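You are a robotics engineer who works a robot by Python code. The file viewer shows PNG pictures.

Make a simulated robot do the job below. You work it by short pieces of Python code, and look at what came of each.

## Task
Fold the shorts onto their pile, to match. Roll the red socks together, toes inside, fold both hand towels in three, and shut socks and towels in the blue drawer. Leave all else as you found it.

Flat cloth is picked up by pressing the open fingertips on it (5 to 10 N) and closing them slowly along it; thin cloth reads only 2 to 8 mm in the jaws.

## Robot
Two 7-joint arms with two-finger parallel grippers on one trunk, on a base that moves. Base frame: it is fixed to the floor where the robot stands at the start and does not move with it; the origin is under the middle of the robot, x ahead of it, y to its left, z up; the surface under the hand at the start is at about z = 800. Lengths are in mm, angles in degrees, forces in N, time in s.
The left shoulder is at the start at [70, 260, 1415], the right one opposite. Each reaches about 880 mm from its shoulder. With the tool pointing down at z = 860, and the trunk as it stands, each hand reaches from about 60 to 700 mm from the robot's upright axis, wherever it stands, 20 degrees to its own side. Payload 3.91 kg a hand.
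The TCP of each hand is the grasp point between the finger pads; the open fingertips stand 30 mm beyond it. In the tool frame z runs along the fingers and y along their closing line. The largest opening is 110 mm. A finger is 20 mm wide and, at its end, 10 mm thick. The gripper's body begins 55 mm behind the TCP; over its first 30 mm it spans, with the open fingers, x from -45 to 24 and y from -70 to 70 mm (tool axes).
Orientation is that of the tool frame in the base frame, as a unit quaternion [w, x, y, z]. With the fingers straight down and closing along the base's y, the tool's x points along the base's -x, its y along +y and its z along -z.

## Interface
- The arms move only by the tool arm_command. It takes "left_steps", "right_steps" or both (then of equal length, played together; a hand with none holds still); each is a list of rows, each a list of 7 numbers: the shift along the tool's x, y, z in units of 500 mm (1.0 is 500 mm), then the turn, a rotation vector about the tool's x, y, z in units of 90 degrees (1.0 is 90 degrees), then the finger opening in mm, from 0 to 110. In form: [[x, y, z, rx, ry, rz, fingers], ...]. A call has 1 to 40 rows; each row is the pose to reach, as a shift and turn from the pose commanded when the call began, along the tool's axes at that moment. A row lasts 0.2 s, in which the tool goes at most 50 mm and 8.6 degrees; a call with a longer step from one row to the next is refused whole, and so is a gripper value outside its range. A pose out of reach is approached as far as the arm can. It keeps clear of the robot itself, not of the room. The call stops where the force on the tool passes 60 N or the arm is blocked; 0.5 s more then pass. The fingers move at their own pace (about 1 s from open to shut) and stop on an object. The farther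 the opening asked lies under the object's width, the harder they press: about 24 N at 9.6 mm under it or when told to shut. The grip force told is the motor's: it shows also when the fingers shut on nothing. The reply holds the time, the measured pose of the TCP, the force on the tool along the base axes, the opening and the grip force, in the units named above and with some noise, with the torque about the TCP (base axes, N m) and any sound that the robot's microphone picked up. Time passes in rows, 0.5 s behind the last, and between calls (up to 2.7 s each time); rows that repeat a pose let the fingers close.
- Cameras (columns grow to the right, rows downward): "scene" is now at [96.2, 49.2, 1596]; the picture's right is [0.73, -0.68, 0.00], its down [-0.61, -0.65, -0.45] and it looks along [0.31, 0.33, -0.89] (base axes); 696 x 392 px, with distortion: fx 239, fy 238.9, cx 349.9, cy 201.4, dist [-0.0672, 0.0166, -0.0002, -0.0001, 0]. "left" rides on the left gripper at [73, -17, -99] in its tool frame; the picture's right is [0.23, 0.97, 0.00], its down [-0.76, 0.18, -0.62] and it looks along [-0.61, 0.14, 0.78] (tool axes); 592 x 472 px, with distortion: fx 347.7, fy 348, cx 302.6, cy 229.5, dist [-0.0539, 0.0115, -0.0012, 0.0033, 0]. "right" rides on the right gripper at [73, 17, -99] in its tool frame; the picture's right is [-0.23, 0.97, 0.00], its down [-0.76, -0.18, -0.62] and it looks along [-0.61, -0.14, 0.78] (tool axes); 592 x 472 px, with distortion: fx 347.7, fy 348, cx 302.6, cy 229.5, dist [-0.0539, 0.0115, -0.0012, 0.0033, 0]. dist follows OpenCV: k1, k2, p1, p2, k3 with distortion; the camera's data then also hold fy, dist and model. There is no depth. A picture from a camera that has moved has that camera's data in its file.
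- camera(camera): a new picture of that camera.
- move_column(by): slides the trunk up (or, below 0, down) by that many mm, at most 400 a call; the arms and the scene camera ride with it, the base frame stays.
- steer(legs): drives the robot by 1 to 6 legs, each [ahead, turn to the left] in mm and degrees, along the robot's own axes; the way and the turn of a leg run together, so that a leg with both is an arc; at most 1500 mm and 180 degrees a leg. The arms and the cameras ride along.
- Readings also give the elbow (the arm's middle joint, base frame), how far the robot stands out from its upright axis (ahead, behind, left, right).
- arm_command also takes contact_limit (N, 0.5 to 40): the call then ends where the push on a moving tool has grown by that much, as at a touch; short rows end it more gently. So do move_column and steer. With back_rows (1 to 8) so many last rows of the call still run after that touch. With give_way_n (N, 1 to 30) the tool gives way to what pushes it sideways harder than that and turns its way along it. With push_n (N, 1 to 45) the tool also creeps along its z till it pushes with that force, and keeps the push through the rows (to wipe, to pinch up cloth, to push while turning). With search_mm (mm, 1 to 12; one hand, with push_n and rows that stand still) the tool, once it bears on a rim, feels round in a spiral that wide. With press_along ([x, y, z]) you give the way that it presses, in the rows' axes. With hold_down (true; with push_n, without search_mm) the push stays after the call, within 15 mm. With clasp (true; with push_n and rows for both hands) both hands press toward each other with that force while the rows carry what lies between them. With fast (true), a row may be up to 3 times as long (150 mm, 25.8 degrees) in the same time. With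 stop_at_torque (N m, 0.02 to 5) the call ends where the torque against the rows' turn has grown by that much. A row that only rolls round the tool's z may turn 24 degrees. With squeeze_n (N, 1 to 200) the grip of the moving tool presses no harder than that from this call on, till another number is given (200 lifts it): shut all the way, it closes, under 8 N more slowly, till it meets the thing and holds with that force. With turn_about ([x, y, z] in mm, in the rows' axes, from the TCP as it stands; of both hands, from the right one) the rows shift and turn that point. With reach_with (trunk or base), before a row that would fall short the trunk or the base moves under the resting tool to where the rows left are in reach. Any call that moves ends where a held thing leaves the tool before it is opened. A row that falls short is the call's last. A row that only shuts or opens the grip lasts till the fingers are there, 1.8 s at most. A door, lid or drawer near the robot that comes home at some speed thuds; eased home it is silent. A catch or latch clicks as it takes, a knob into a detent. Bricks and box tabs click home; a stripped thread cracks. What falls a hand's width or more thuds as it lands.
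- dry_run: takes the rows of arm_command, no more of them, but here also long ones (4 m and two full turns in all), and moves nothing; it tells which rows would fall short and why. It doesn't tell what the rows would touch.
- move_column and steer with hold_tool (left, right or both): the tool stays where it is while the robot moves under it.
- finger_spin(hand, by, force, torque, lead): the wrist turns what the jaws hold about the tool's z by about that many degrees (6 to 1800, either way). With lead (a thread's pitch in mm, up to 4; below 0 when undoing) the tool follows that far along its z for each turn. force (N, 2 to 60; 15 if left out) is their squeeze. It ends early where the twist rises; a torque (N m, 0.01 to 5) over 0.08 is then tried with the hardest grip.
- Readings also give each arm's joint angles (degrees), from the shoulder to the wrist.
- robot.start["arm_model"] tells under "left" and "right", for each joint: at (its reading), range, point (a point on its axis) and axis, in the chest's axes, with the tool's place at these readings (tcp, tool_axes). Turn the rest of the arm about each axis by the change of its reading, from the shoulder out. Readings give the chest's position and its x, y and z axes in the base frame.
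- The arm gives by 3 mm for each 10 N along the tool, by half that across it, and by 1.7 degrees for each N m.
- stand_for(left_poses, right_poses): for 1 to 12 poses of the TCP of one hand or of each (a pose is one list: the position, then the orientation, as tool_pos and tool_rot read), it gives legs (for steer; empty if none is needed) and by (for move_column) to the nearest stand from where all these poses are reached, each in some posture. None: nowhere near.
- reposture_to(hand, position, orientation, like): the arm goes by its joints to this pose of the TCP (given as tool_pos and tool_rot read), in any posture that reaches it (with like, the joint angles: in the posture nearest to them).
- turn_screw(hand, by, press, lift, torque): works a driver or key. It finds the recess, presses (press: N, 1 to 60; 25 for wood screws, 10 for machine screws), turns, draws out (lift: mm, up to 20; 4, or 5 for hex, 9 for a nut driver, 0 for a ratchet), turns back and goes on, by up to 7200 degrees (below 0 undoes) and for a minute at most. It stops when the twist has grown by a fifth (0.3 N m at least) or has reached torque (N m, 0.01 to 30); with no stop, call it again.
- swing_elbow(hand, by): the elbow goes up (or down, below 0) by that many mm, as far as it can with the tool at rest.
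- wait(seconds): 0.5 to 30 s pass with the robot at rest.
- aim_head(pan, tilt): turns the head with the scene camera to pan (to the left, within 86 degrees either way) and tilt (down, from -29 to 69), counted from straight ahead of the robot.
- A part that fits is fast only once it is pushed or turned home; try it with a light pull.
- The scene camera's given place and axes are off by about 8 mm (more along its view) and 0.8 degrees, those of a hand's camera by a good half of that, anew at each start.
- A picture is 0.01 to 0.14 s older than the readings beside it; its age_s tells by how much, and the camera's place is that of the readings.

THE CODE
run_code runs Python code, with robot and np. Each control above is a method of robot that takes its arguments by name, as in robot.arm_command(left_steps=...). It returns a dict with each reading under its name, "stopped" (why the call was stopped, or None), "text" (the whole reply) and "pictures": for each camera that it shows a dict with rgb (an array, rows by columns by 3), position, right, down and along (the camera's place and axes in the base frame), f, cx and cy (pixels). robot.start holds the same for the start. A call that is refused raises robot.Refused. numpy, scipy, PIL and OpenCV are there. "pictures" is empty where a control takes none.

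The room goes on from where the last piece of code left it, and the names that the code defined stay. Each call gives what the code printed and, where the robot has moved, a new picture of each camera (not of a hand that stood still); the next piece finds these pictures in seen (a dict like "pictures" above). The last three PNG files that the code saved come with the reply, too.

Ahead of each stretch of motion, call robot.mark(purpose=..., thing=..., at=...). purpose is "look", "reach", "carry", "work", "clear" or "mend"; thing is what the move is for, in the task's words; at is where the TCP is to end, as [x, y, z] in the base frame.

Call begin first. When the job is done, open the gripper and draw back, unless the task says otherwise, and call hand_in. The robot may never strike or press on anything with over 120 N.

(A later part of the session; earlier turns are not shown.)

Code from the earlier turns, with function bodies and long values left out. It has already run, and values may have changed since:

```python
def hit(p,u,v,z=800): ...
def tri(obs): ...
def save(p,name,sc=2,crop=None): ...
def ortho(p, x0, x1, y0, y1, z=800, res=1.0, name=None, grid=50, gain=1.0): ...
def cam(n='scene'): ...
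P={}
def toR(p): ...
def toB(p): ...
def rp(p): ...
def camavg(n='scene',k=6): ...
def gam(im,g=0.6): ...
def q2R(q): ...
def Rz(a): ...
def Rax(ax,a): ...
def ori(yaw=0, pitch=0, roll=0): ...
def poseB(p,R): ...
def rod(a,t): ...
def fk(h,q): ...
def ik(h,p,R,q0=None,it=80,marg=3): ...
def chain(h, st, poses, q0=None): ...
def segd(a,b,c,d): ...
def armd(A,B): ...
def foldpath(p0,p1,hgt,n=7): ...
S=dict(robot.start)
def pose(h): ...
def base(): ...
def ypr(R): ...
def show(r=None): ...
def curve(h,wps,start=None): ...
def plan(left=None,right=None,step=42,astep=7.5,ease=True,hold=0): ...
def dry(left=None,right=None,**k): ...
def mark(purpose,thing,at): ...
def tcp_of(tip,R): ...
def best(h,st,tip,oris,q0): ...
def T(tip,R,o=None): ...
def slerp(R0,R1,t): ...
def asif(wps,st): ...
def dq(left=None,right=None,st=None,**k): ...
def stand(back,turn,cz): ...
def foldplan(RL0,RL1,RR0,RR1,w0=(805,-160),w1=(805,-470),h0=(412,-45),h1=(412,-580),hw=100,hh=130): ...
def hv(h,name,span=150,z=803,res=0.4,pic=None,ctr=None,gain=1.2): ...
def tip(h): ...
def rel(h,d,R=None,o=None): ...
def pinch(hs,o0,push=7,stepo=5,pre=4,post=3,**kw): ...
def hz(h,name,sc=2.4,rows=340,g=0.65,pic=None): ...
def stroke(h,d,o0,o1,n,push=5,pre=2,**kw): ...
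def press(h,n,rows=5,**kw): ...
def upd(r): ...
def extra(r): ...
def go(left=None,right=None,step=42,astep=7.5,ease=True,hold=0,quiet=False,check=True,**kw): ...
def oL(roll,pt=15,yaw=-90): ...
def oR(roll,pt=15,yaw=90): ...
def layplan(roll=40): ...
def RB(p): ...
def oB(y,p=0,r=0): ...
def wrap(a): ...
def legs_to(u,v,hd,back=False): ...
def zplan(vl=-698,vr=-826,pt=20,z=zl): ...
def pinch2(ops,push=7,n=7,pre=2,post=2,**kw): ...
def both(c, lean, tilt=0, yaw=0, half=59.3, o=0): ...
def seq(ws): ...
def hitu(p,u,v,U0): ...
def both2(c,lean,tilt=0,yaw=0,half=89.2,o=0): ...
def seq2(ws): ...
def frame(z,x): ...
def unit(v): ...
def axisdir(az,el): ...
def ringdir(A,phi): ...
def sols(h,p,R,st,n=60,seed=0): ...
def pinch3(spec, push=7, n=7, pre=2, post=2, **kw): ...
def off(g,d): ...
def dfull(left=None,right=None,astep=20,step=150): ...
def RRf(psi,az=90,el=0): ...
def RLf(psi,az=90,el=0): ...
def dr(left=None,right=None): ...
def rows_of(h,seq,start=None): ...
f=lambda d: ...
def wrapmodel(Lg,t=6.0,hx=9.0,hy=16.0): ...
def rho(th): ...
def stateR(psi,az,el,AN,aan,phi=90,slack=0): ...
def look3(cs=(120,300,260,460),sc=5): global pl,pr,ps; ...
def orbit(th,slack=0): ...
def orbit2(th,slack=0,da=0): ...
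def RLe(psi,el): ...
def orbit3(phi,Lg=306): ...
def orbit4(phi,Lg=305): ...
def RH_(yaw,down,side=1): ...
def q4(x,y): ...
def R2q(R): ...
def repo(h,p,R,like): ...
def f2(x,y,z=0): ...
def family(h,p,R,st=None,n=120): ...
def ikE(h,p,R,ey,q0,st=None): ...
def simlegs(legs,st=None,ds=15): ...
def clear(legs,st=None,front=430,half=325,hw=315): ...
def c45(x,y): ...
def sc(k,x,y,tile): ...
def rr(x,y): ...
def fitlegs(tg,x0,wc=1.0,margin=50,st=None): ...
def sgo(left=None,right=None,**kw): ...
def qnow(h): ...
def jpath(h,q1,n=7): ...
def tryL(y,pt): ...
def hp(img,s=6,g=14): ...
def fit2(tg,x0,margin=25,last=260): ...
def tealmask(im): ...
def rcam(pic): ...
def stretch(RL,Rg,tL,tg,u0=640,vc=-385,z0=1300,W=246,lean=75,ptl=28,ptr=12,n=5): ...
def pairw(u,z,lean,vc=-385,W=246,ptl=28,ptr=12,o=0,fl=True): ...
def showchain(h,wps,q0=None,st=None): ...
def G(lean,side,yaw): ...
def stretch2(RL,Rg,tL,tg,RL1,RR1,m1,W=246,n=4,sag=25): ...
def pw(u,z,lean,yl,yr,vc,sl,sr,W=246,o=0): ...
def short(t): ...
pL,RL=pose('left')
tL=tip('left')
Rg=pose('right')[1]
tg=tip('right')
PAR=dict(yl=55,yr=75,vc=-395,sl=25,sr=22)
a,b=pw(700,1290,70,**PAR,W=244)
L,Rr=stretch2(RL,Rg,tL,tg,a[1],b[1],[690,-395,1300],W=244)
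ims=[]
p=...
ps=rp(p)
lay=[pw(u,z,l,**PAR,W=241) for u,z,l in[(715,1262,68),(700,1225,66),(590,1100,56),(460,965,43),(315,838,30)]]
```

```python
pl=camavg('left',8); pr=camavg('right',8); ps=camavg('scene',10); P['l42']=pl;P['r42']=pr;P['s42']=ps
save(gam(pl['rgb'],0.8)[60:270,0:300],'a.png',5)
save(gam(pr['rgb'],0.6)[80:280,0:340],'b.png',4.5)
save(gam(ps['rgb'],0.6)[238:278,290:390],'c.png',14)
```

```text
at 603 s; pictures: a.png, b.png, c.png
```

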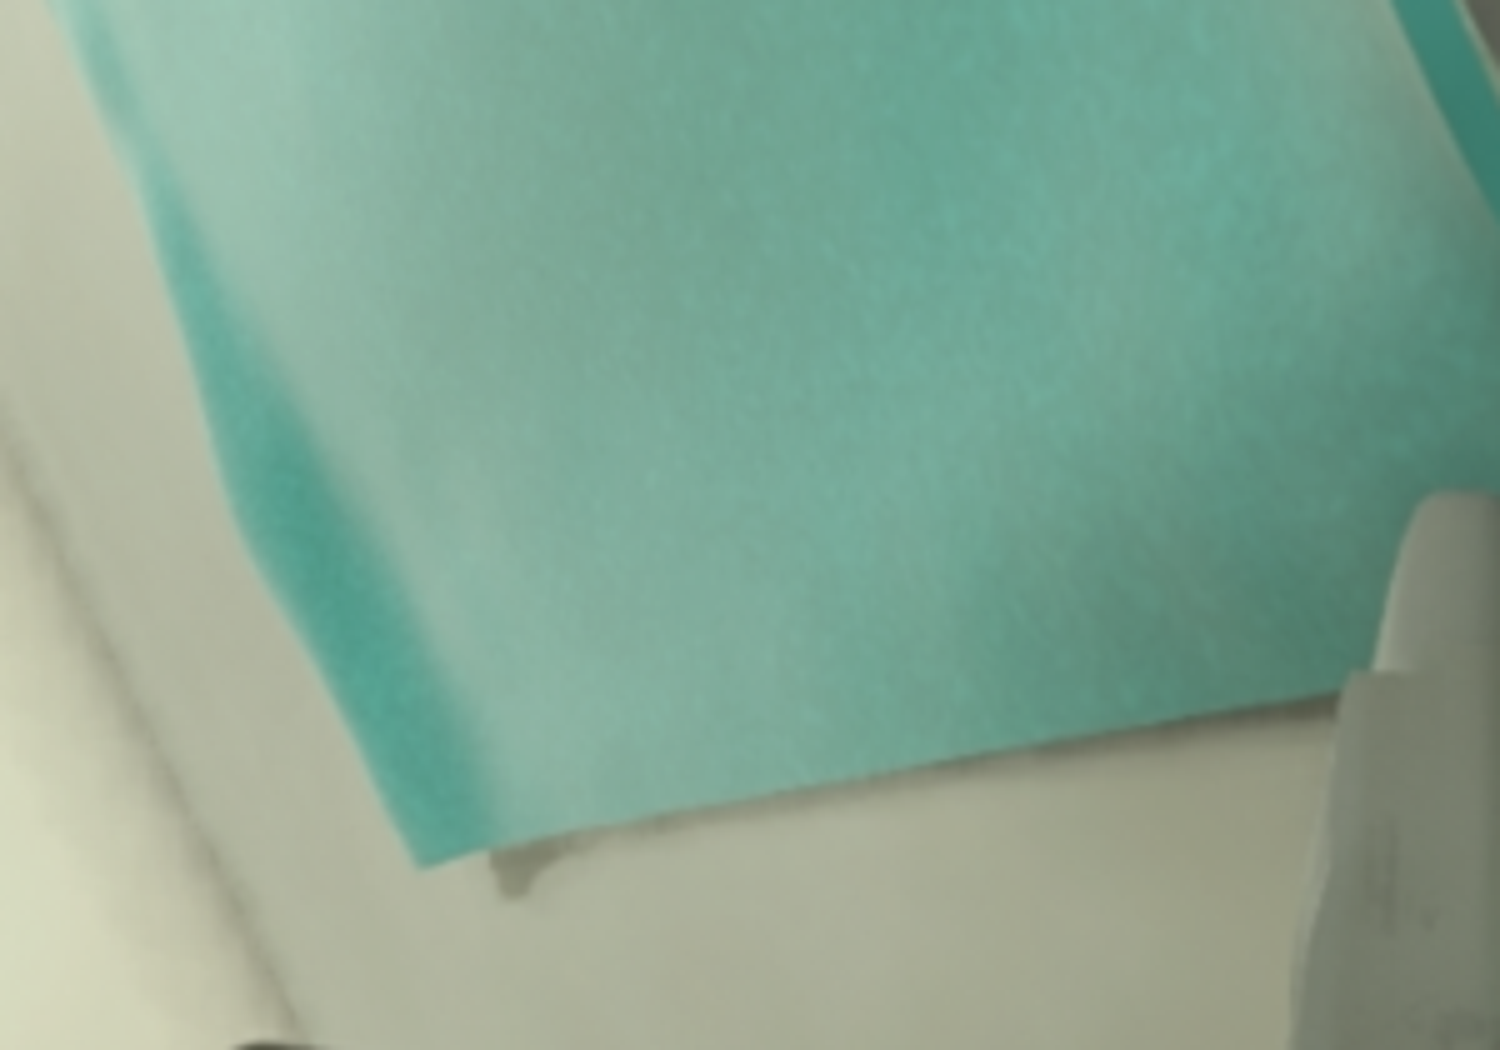

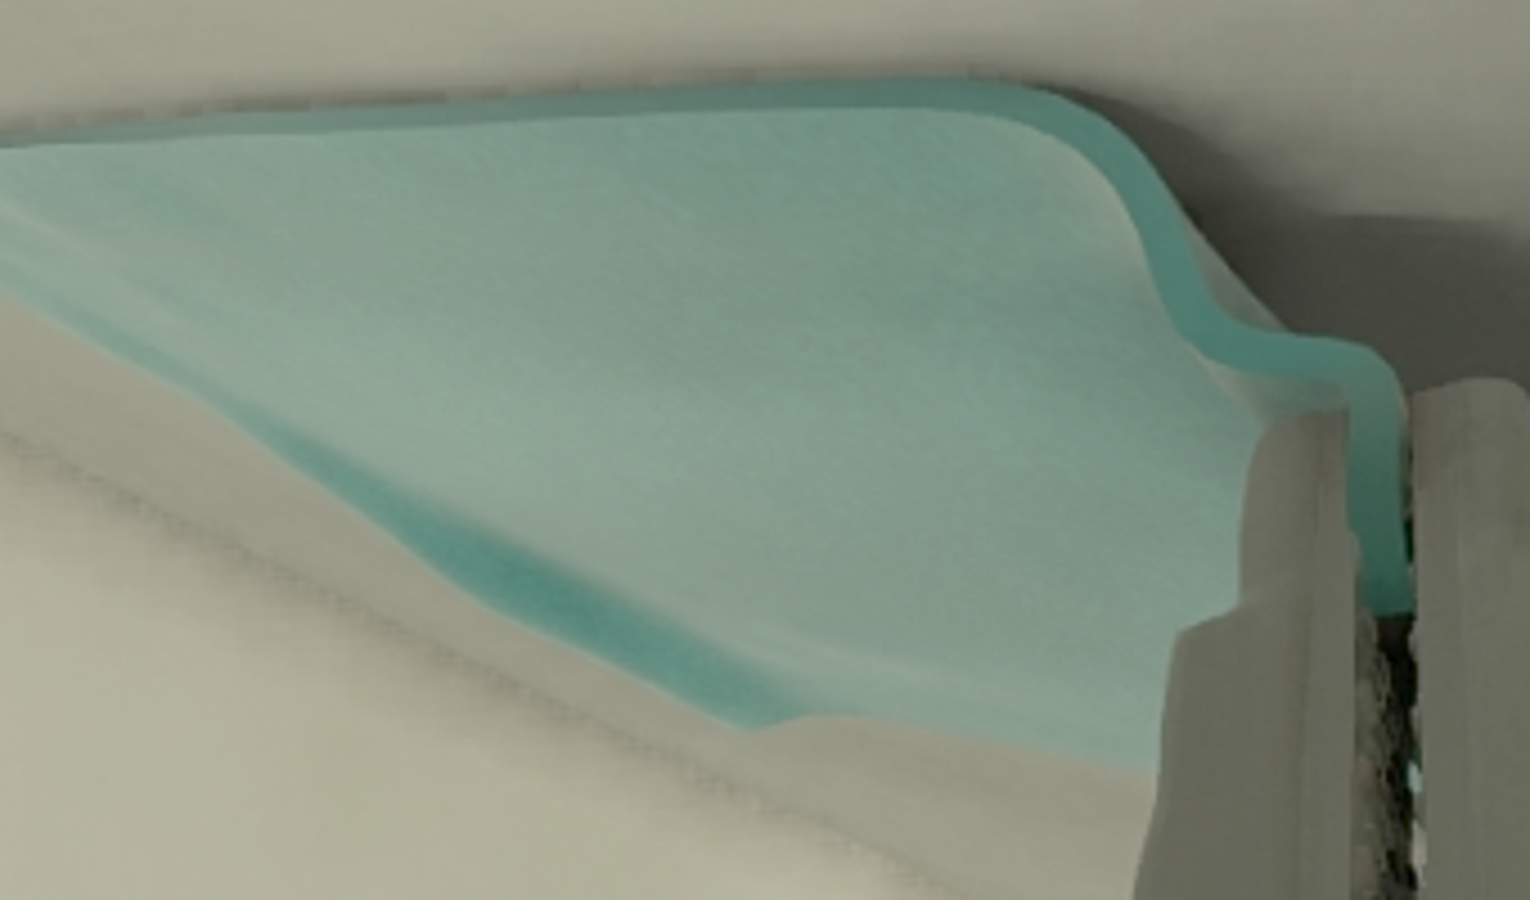

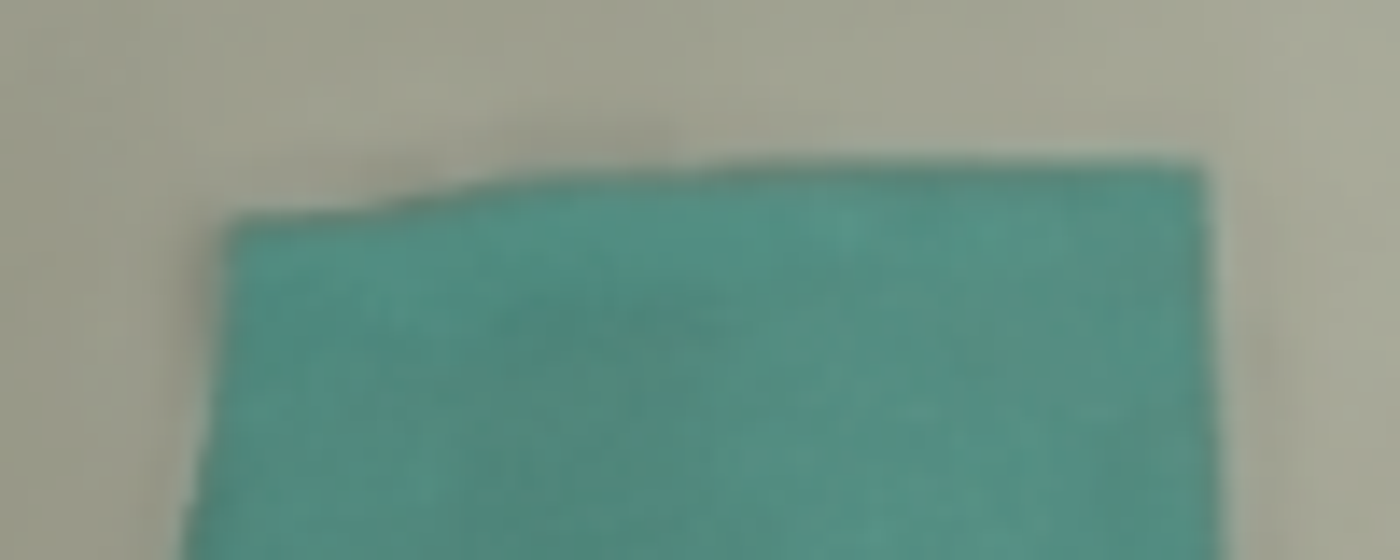

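```python
def scam(pic,d=(1.5,1.8)):
    q=rp(pic); q['cx']=q['cx']+d[0]; q['cy']=q['cy']+d[1]; return q
ps=scam(P['s42'])
def edges(ps,z=805,box=(250,850,-650,-150),mask=None,us=(380,450,520,590,660),vs=(-310,-370,-430,-490,-540)):
    im=ortho(ps,*box,z=z,res=1.0); m=(mask or tealmask)(im)
    for u in us:
        j=np.nonzero(m[int(box[1]-u)])[0]
        if len(j): print('u',u,'v',box[3]-j.min(),box[3]-j.max(),end=' | ')
    print()
    for v in vs:
        i=np.nonzero(m[:,int(box[3]-v)])[0]
        if len(i): print('v',v,'u',box[1]-i.max(),box[1]-i.min(),end=' | ')
    print()
edges(ps)
print(tip('left'),tip('right'))
def fw(ul,ur,zl,zr,vl,vr,lean,yl,yr=80,sl=25,sr=20,o=0): return T([ul,vl,zl],G(lean,-sl,yl),o),T([ur,vr,zr],G(lean,sr,yr),o)
for ylE,leanE in[(90,-15),(80,-15),(70,-15),(90,-5),(100,-10)]:
    fo=[fw(360,352,895,885,-276,-516,24,58),fw(439,424,922,908,-281,-521,12,(55+ylE)/2),fw(520,495,885,878,-286,-526,leanE/2,ylE-5),fw(566,533,828,826,-289,-528,leanE,ylE)]
    print(ylE,leanE,short(dq([a for a,b in fo],[b for a,b in fo])))
```

```text
u 380 v -262 -535 | u 450 v -267 -540 | u 520 v -271 -545 | u 590 v -275 -550 | u 660 v -279 -553 | 
v -310 u 302 711 | v -370 u 306 723 | v -430 u 308 724 | v -490 u 312 725 | v -540 u 445 724 | 
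[ 314.1 -272.9  837.8] [ 317.7 -516.8  835.5]
90 -15 left  4, 5, 6, 7, 8, 9, 10, 11, 12 (row 4: joint 5, 7 at its end ;  6.0 mm and 1.0 ) /12
80 -15 left  4, 5, 6, 7, 8, 9, 10, 11 (row 4: joint 5, 7 at its end ;  11.0 mm and 2.0 ) /11
70 -15 left  4, 5, 6, 7, 8, 9, 10 (row 4: joint 5, 7 at its end ;  14.0 mm and 2.0 ) /10
90 -5 left  4, 5, 6, 7, 8, 9, 10, 11 (row 4: joint 5, 7 at its end ;  8.0 mm and 2.0 ) /11
100 -10 left  5, 6, 7, 8, 9, 10, 11, 12, 13 (row 5: joint 5, 7 at its end ;  23.0 mm and 7.0 ) /13
at 603 s; pictures: scene
```

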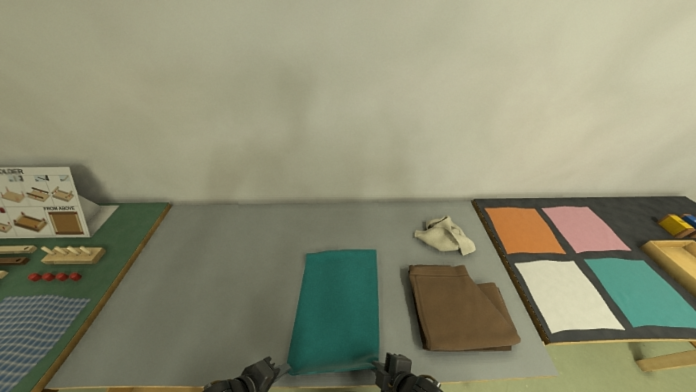

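```python
import itertools
res=[]
tipsL=[[360,-276,895],[439,-281,922],[520,-286,885],[566,-289,828]]
for leanT,leanE,side,yT,yE in itertools.product([30,20],[10,0,-10],[10,0,25],[45,60],[60,80]):
    Rs=[G(30*0.5+leanT*0.5,-(25+side)/2,(55+yT)/2),G(leanT,-side,yT),G((leanT+leanE)/2,-side,(yT+yE)/2),G(leanE,-side,yE)]
    t=dq([T(p,R,0) for p,R in zip(tipsL,Rs)])
    if t.startswith('OK'): res.append((leanT,leanE,side,yT,yE))
print(res)
```

```text
[(30, 10, 10, 45, 60), (30, 10, 10, 45, 80), (30, 10, 10, 60, 60), (30, 10, 10, 60, 80), (30, 10, 0, 60, 60), (30, 10, 25, 45, 60), (30, 10, 25, 45, 80), (30, 10, 25, 60, 60), (30, 10, 25, 60, 80), (30, 0, 10, 45, 60), (30, 0, 0, 45, 60), (30, 0, 0, 45, 80), (30, 0, 0, 60, 60), (30, 0, 0, 60, 80), (30, 0, 25, 45, 60), (30, 0, 25, 45, 80), (30, 0, 25, 60, 60), (30, 0, 25, 60, 80), (30, -10, 0, 45, 60), (30, -10, 0, 45, 80), (30, -10, 0, 60, 60), (30, -10, 0, 60, 80), (30, -10, 25, 45, 60), (30, -10, 25, 45, 80), (30, -10, 25, 60, 60), (20, 10, 25, 45, 60), (20, 10, 25, 45, 80), (20, 10, 25, 60, 60), (20, 10, 25, 60, 80), (20, 0, 25, 45, 60), (20, 0, 25, 45, 80), (20, 0, 25, 60, 60), (20, -10, 25, 45, 60)]
at 603 s; pictures: scene
```

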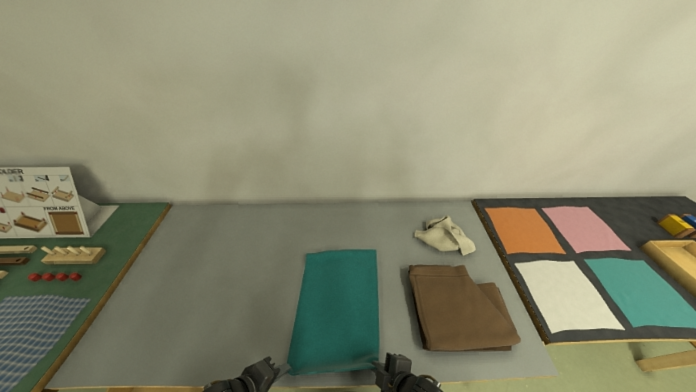

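```python
def ptw(ul,ur,zl,zr,RL_,RR_,o=0,v0=-395,u0=316,k=-0.061,W=240):
    return T([ul,v0+k*(ul-u0)+W/2,zl],RL_,o),T([ur,v0+k*(ur-u0)-W/2,zr],RR_,o)
fo=[ptw(356,352,895,886,G(30,-25,50),G(24,21,77)),
    ptw(437,423,922,908,G(30,-25,48),G(12,20,80)),
    ptw(519,494,886,879,G(12,-25,62),G(-3,19,83)),
    ptw(564,532,830,828,G(-6,-25,78),G(-14,18,86))]
rl=[ptw(580,550,832,830,G(-6,-25,78),G(-14,18,86),24),ptw(600,572,880,880,G(2,-25,70),G(-8,18,86),40)]
print(short(dq([a for a,b in fo+rl],[b for a,b in fo+rl])))
mark('work','hand towels',fo[-1][0][0])
sgo([a for a,b in fo],[b for a,b in fo],step=26,astep=6)
look3((220,370,250,440),6)
```

```text
OK /15
left [ 566.4 -278.7  857.9] ypr [ 79.3 -25.4   0.8] open 2.7 grip 19.6 F [0.  0.1 0.2] elb [ 367. -105. 1137.] q [ 38.  15. -29.  48. -79. -35. 170.]
right [ 538.6 -538.2  856.3] ypr [81.4 16.8 15.7] open 3.0 grip 24.2 F [-0.1  0.7  0.5] elb [ 416. -733. 1195.] q [ 54.   8. -78.  44. -71.  -5.  32.]
base (np.float64(40.8), np.float64(-438.9), -1.2, 1410.0) t 607.4
left joints allow a turn about the tool's z of: [360.0, -70.0]
right joints allow a turn about the tool's z of: [200.0, -250.0]
at 607 s; pictures: scene, right, left, a.png, b.png, c.png
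```

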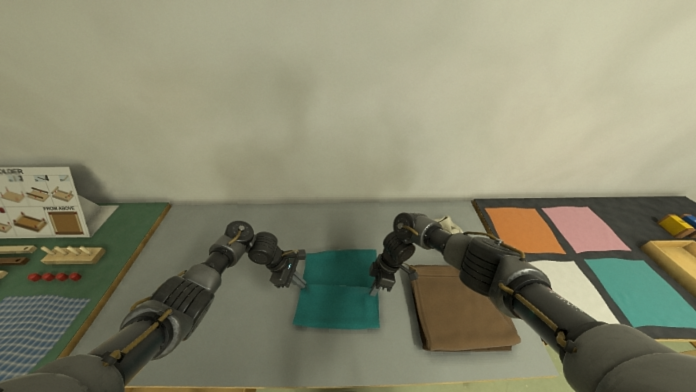

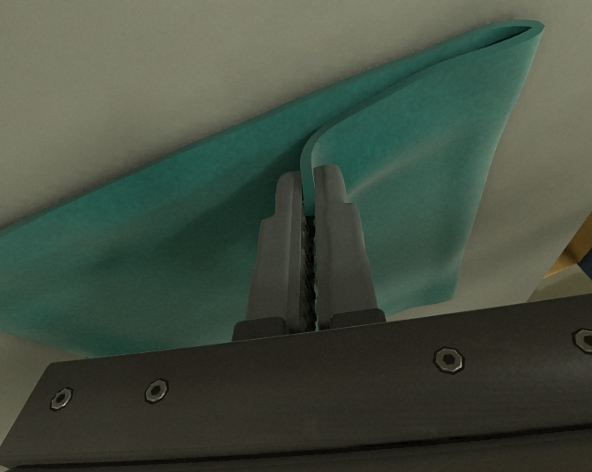

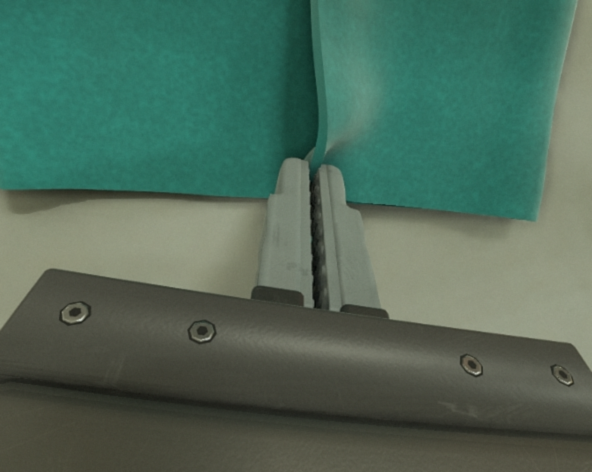

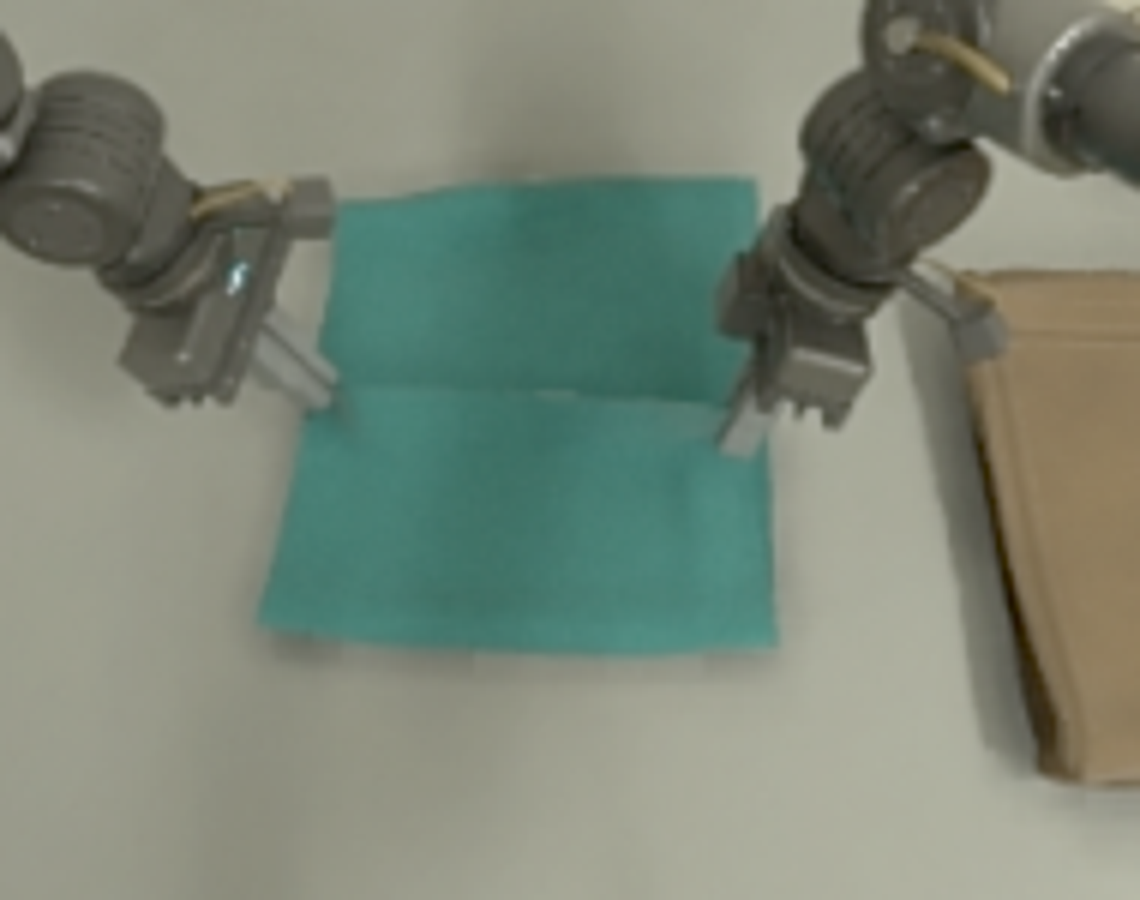

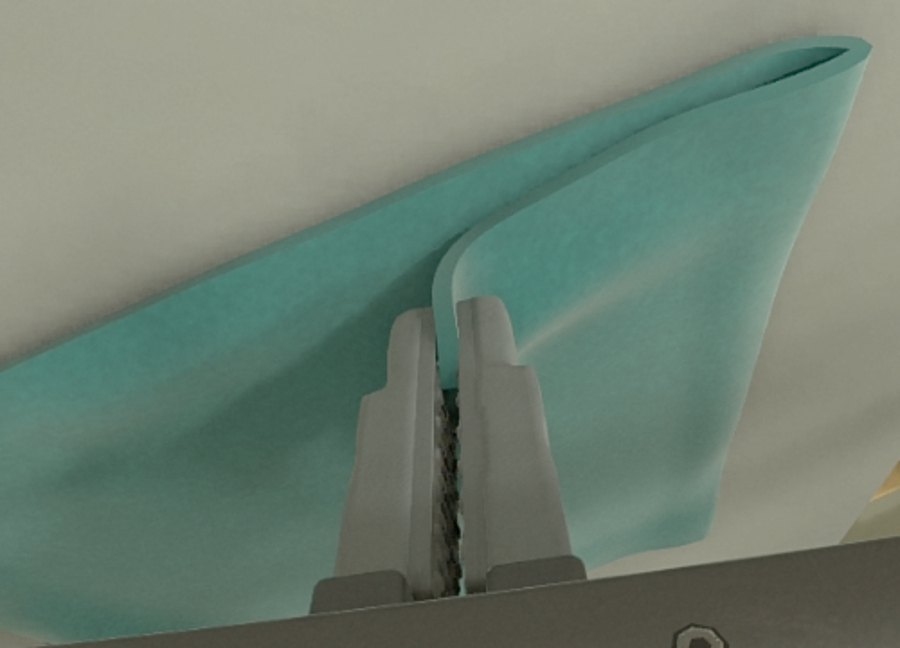

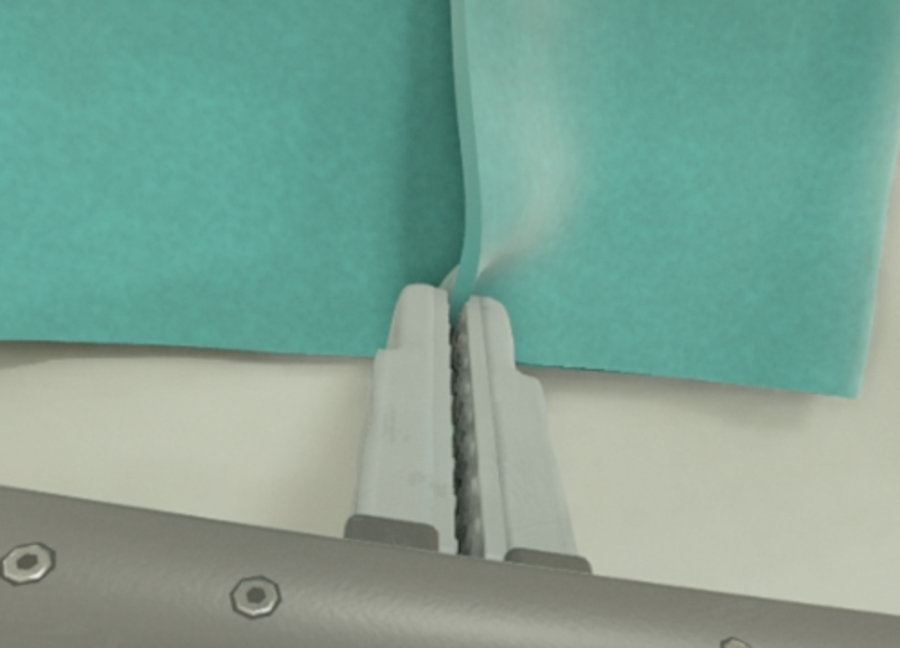

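```python
q=scam(ps); edges(q,z=808,vs=(-285,-310,-370,-430,-490,-530),us=(450,480,660))
print([hit(q,*px,z=835).round() for px in[(312,284),(340,285),(368,287)]])
```

```text
u 450 v -262 -541 | u 480 v -267 -543 | u 660 v -212 -541 | 
v -285 u 435 708 | v -310 u 432 709 | v -370 u 426 721 | v -430 u 423 721 | v -490 u 421 722 | v -530 u 423 722 | 
[array([ 564., -318.,  835.]), array([ 558., -416.,  835.]), array([ 549., -512.,  835.])]
at 607 s; pictures: none, as the robot has not moved
```

```python
Lw=[a for a,b in rl]+[T([610,-295,905],G(8,-20,0),46),T([628,-300,885],oL(0,18,-93),50)]
Rw=[b for a,b in rl]+[T([590,-537,900],G(-4,18,86),46),T([618,-539,885],oR(0,18,86),50)]
print(short(dq(Lw,Rw)))
```

```text
OK /25
at 607 s; pictures: scene
```

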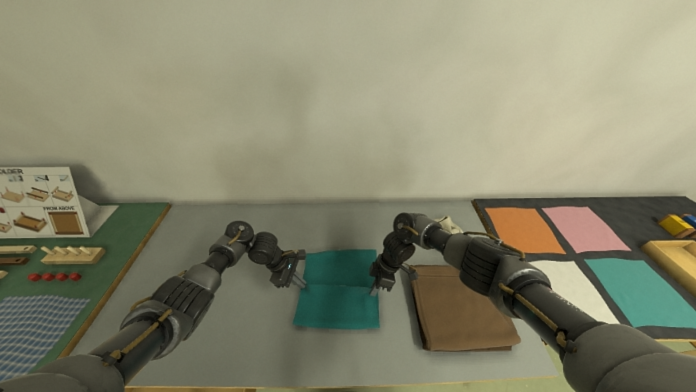

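```python
def relgo(left,right,o0=14,**k):
    # open in the first row, then follow the path, all in one flow
    for h,w in(('left',left),('right',right)):
        if w: S[h+'_cmd_open']=o0
    pl=plan(left,right,**k); seqs={h:[(*pose(h),o0)]+s for h,s in pl.items()}; n=len(next(iter(seqs.values())))
    for idx in np.array_split(np.arange(n),int(np.ceil(n/40))):
        r=upd(robot.arm_command(**{h+'_steps':rows_of(h,[s[i] for i in idx]) for h,s in seqs.items()}))
        if r['stopped']: break
    for h,s in seqs.items(): S[h+'_cmd_open']=float(s[-1][2])
    show(r); return r
mark('clear','hand towels',Lw[-1][0])
r=relgo(Lw,Rw,step=30)
mark('reach','hand towels',Lw[-1][0]+[90,0,0])
r=upd(robot.steer(legs=[[88,0]])); show(r)
look3((230,392,250,440),6)
```

```text
left [ 629.4 -290.8  912.8] ypr [-93.3  17.9   0.1] open 49.8 grip 0.1 F [-0.1  0.2  0.4] elb [ 442.  -95. 1237.] q [ 61.  19. -79.  54. -66.  -6.  24.]
right [ 617.2 -548.2  912.8] ypr [85.7 17.8  0.3] open 50.2 grip 0.1 F [0.1 0.1 0.3] elb [ 429. -763. 1224.] q [ 59.  12. -75.  53. -66. -13.  33.]
base (np.float64(40.8), np.float64(-438.9), -1.2, 1409.2) t 613.5
left joints allow a turn about the tool's z of: [240.0, -340.0]
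right joints allow a turn about the tool's z of: [220.0, -250.0]
left [ 721.9 -293.   910.3] ypr [-93.   18.   -0.3] open 49.8 grip 0.1 F [0.7 0.2 0.3] elb [ 530.  -98. 1237.] q [ 61.  19. -79.  54. -66.  -6.  25.]
right [ 710.1 -550.9  909.8] ypr [85.6 17.8  0.6] open 50.2 grip 0.1 F [0.2 0.4 0.3] elb [ 518. -765. 1224.] q [ 59.  12. -75.  53. -66. -13.  33.]
base (np.float64(128.6), np.float64(-445.4), -1.1, 1409.1) t 615.3
at 615 s; pictures: scene, right, left, a.png, b.png, c.png
```

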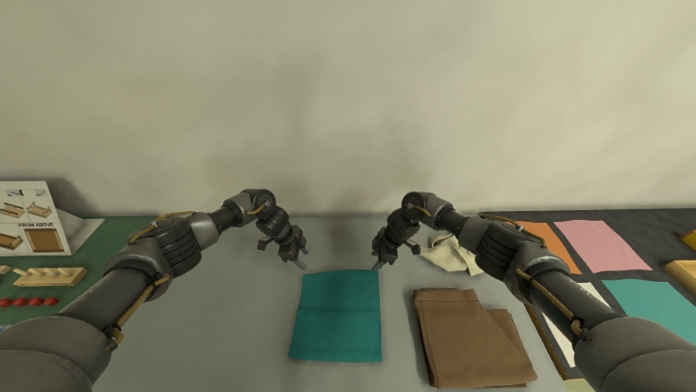

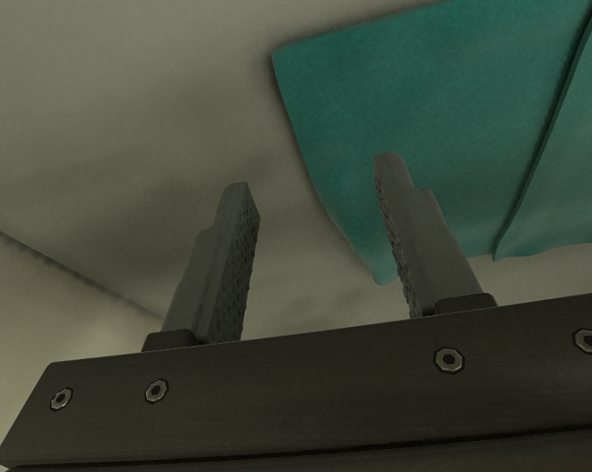

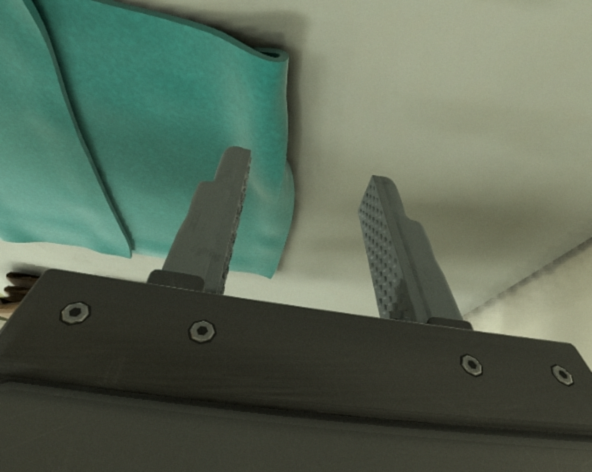

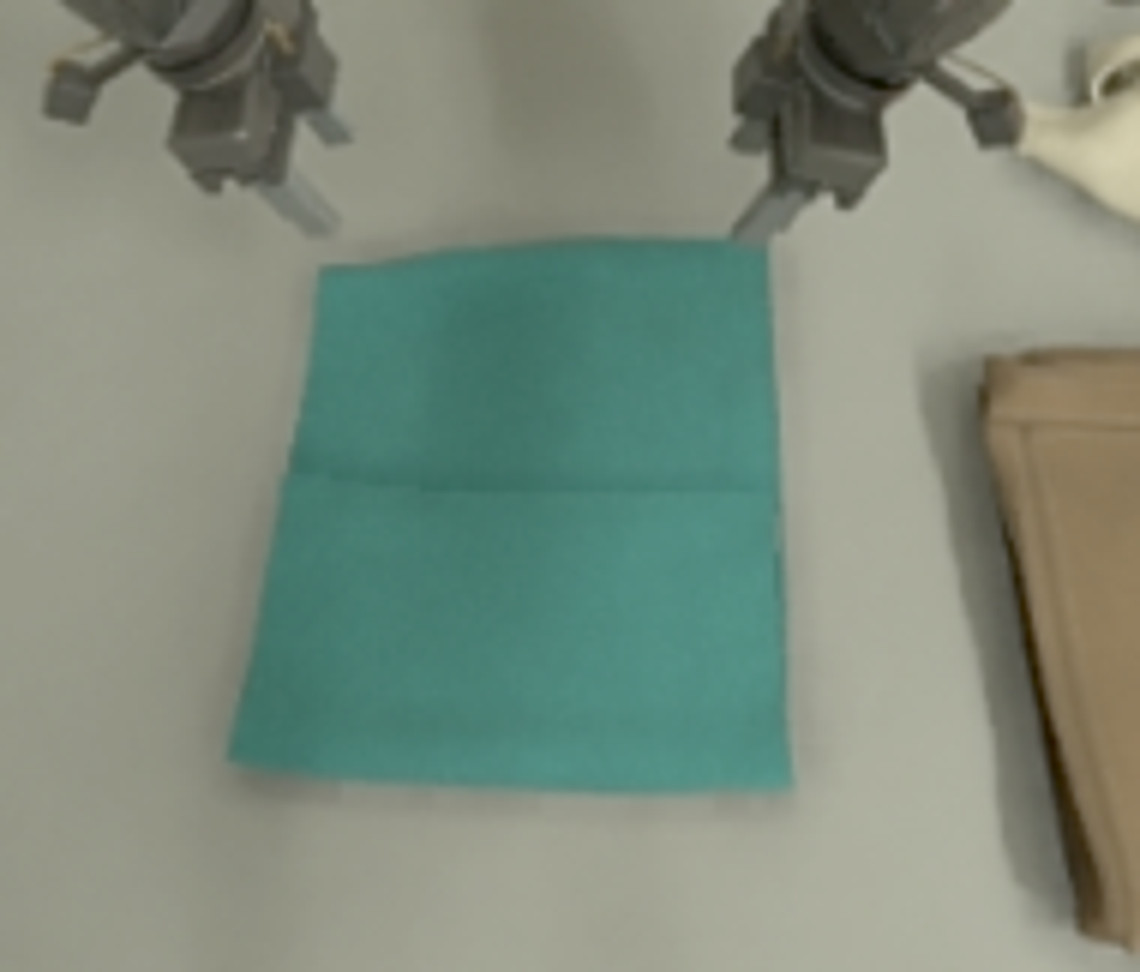

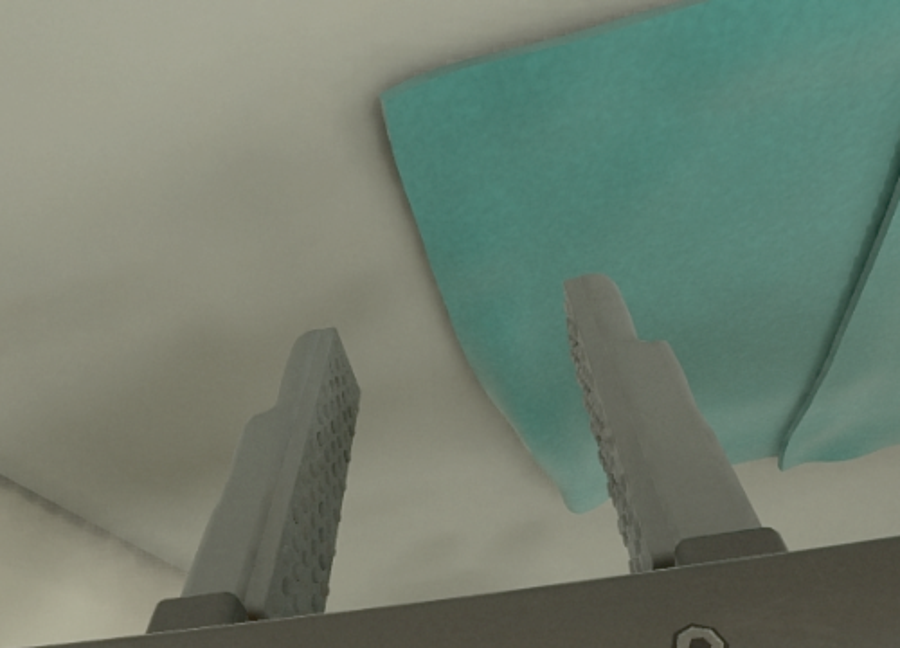

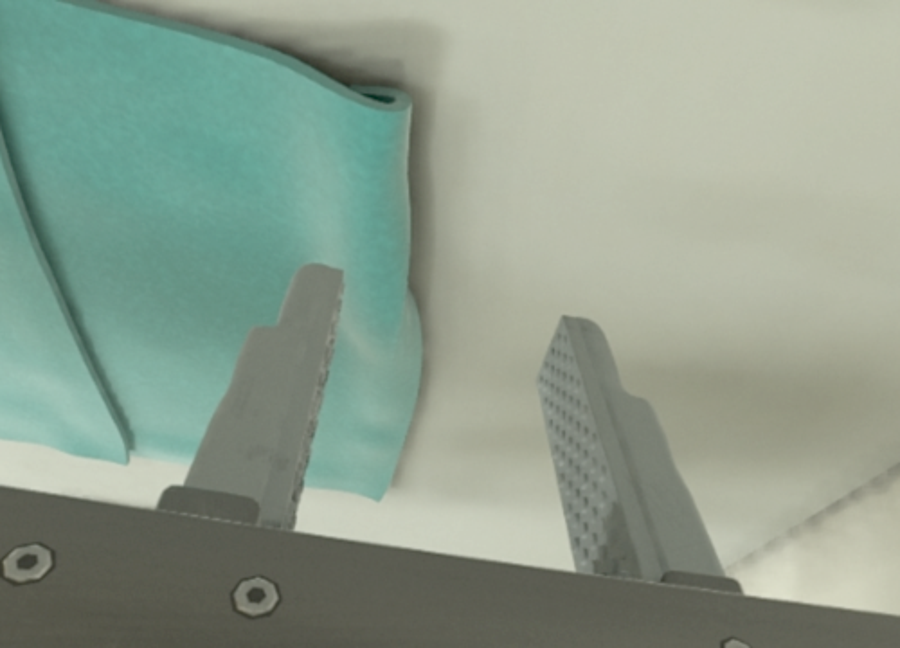

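```python
P['s43'],P['r43'],P['l43']=ps,pr,pl
q=scam(ps); edges(q,z=808,vs=(-290,-310,-370,-430,-490,-530),us=(450,520,600,660))
R_=rcam(pr); L_=rp(pl)
print('right cam: corner',hit(R_,273,53,807),'flap edge',hit(R_,590,15,812),'far-left',hit(R_,383,284,818))
print('left cam: corner',hit(L_,288,60,816),'far-right',hit(L_,272,277,807),'flap',hit(L_,45,20,812),hit(L_,131,256,812))
print(tri([(R_,273,53),(L_,272,277)]),tri([(R_,383,284),(L_,286,60)]))
print([hit(q,*px,z=812).round() for px in[(298,308.5),(340,311.5),(378,311.5)]])
hv('left','a.png',span=110,z=812,res=0.3,pic=pl,ctr=[680,-330],gain=1.6); hv('right','b.png',span=110,z=806,res=0.3,pic=pr,ctr=[680,-510],gain=1.8)
```

```text
u 450 v -263 -541 | u 520 v -270 -546 | u 600 v -277 -551 | u 660 v -279 -554 | 
v -290 u 432 707 | v -310 u 430 708 | v -370 u 426 718 | v -430 u 422 722 | v -490 u 420 722 | v -530 u 419 721 | 
right cam: corner [ 717.8 -562.9  807. ] flap edge [ 568.1 -535.2  812. ] far-left [ 693.9 -288.   818. ]
left cam: corner [ 706.4 -289.1  816. ] far-right [ 721.6 -556.4  807. ] flap [ 582.7 -293.2  812. ] [ 565.6 -545.1  812. ]
(array([ 720. , -561.4,  804.3]), [1.7301815290027172, 1.7301815290027032]) (array([ 699.7, -288.1,  817.9]), [5.816692481224372, 5.816692481224371])
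[array([ 579., -278.,  812.]), array([ 567., -418.,  812.]), array([ 563., -543.,  812.])]
at 615 s; pictures: a.png, b.png
```

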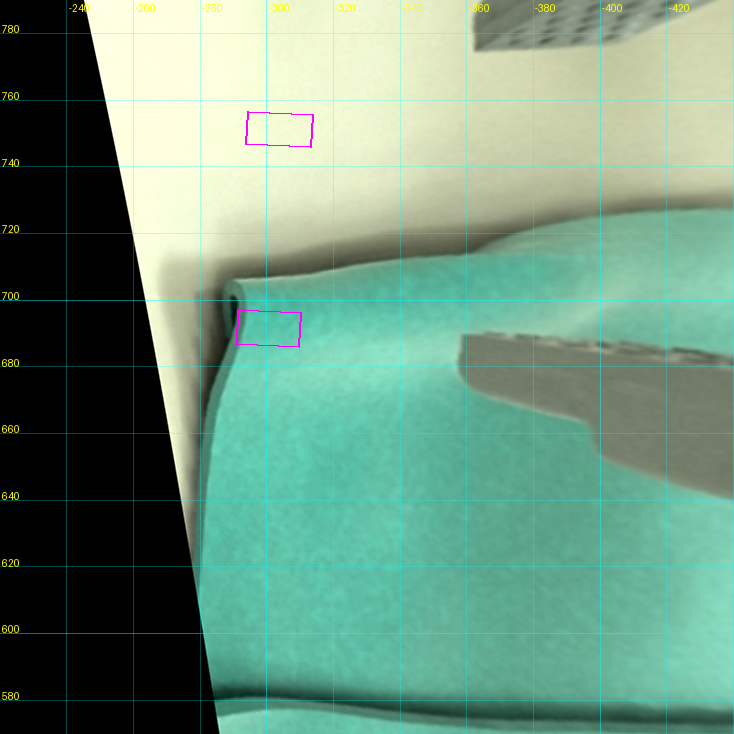

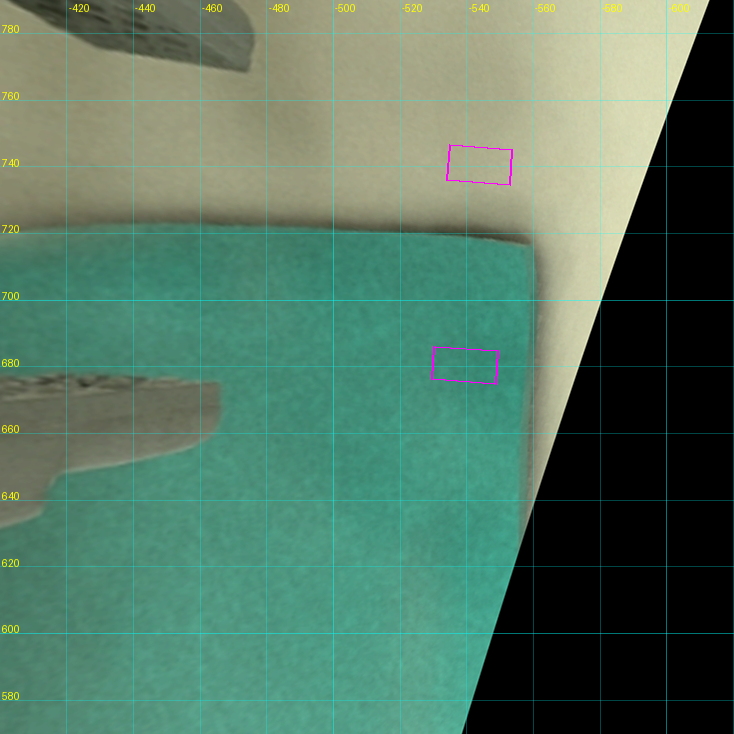

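```python
RLs=oL(-3.5,13,-93); RRs=oR(-3.5,13,87)
Lw=[T([694,-302,822],RLs,50)]; Rw=[T([711,-545,822],RRs,50)]
print(short(dq(Lw+[T([694,-302,802],RLs,50)],Rw+[T([711,-545,802],RRs,50)])))
mark('reach','hand towels',tcp_of([694,-302,806],RLs))
sgo(Lw,Rw,quiet=True)
r=go([rel('left',[0,0,-18])],[rel('right',[0,0,-18])],step=7,ease=False,contact_limit=3)
print(tip('left'),tip('right'))
look3((230,392,250,440),4)
```

```text
OK /4
left [ 691.9 -294.4  836.4] ypr [-92.2  13.4  -3.2] open 49.8 grip 0.2 F [0.1 0.1 0.5] elb [ 521. -147. 1206.] q [ 57.  12. -84.  38. -61.  -4.  19.]
right [ 709.5 -552.   836.2] ypr [86.1 12.8  3.5] open 50.2 grip 0.0 F [ 0.1  0.6 -0.1] elb [ 511. -636. 1218.] q [  61.   -8. -115.   14.  -52.   23.   35.]
base (np.float64(125.3), np.float64(-444.3), -1.4, 1409.2) t 618.5
left joints allow a turn about the tool's z of: [240.0, -300.0]
right joints allow a turn about the tool's z of: [140.0, -240.0]
[ 689.9 -301.3  807.3] [ 708.2 -545.3  807. ]
at 618 s; pictures: scene, right, left, a.png, b.png, c.png
```

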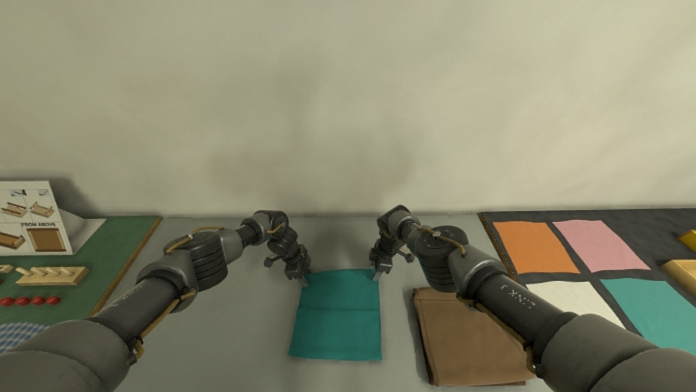

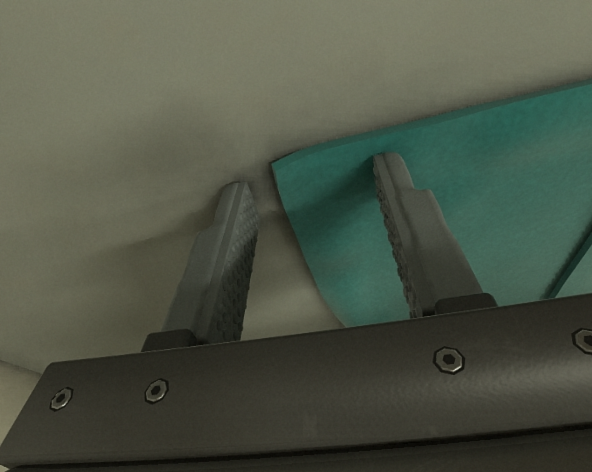

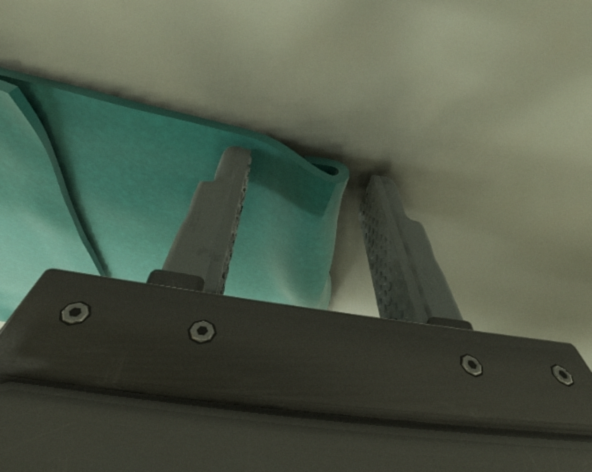

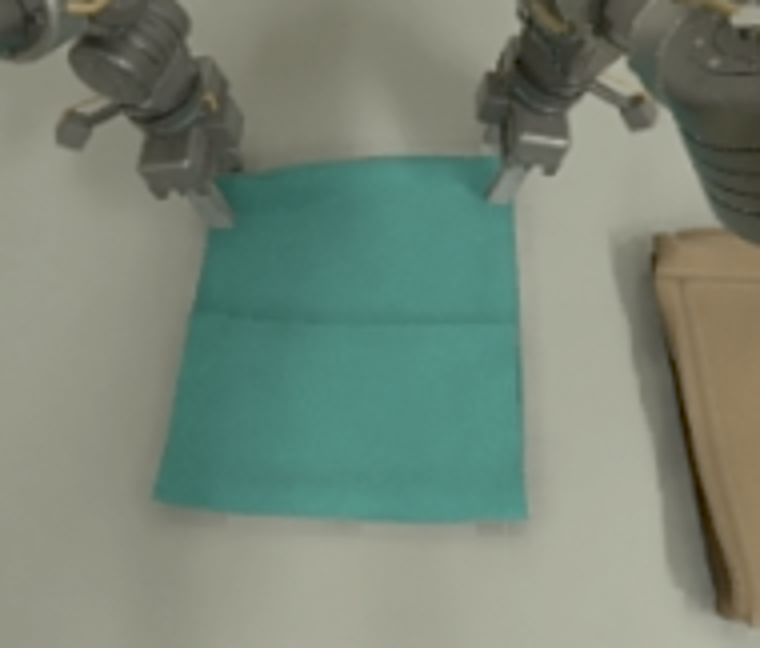

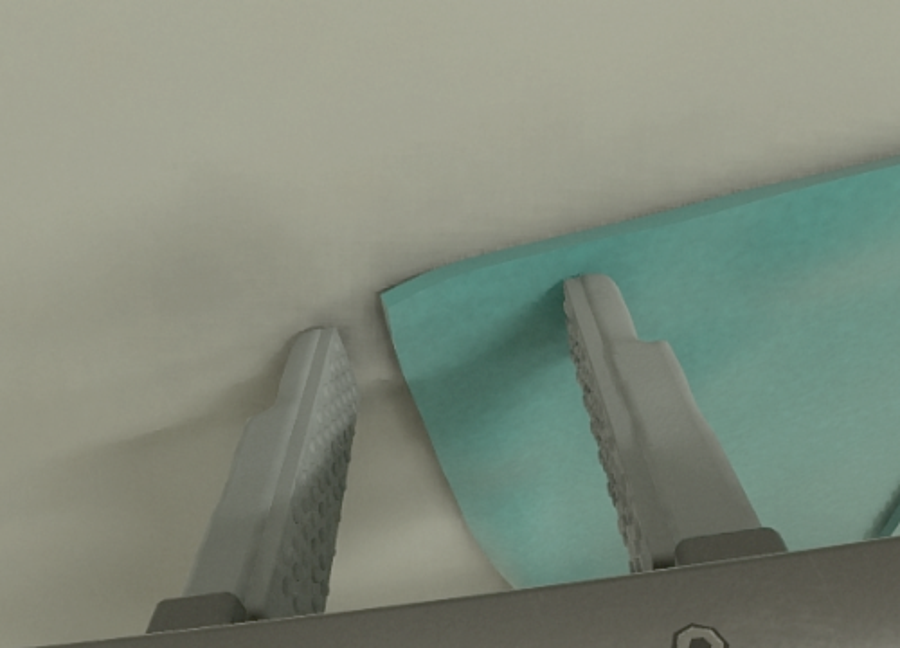

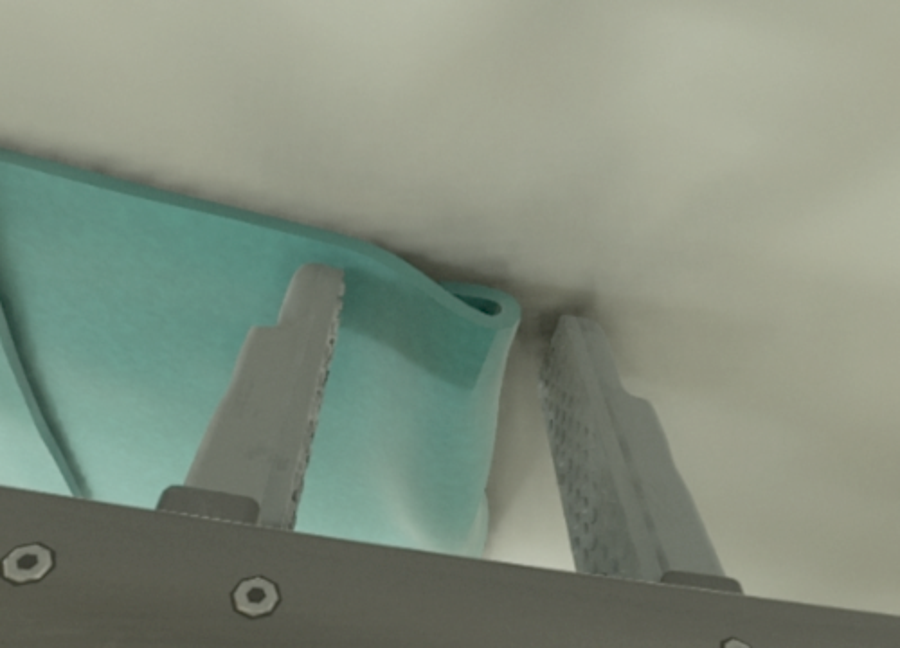

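```python
mark('reach','hand towels',pose('left')[0]+[-22,0,-2])
r=pinch3({'left':(50,0,[-22,1,0]),'right':(50,0,[-22,1,0])},push=6,n=7,pre=3,post=2)
look3((230,392,250,440),4)
```

```text
left [ 670.4 -294.2  834. ] ypr [-92.4  13.3  -3.3] open 5.2 grip 24.2 F [0.9 0.9 6.8] elb [ 512. -123. 1197.] q [ 55.  15. -83.  48. -61.  -9.  23.]
right [ 687.  -550.4  834.1] ypr [86.1 12.7  3.3] open 4.8 grip 18.0 F [1.7 0.4 5.1] elb [ 515. -697. 1211.] q [ 59.   2. -93.  32. -57.   0.  30.]
base (np.float64(125.3), np.float64(-444.3), -1.4, 1409.2) t 621.1
left_mean force: [0.93, 0.56, 5.78]
right_mean force: [1.66, 1.1, 5.38]
left joints allow a turn about the tool's z of: [240.0, -280.0]
right joints allow a turn about the tool's z of: [250.0, -240.0]
[array([ 668.4, -301.1,  804.9]), array([ 685.7, -543.7,  804.9])]
at 621 s; pictures: scene, right, left, a.png, b.png, c.png
```

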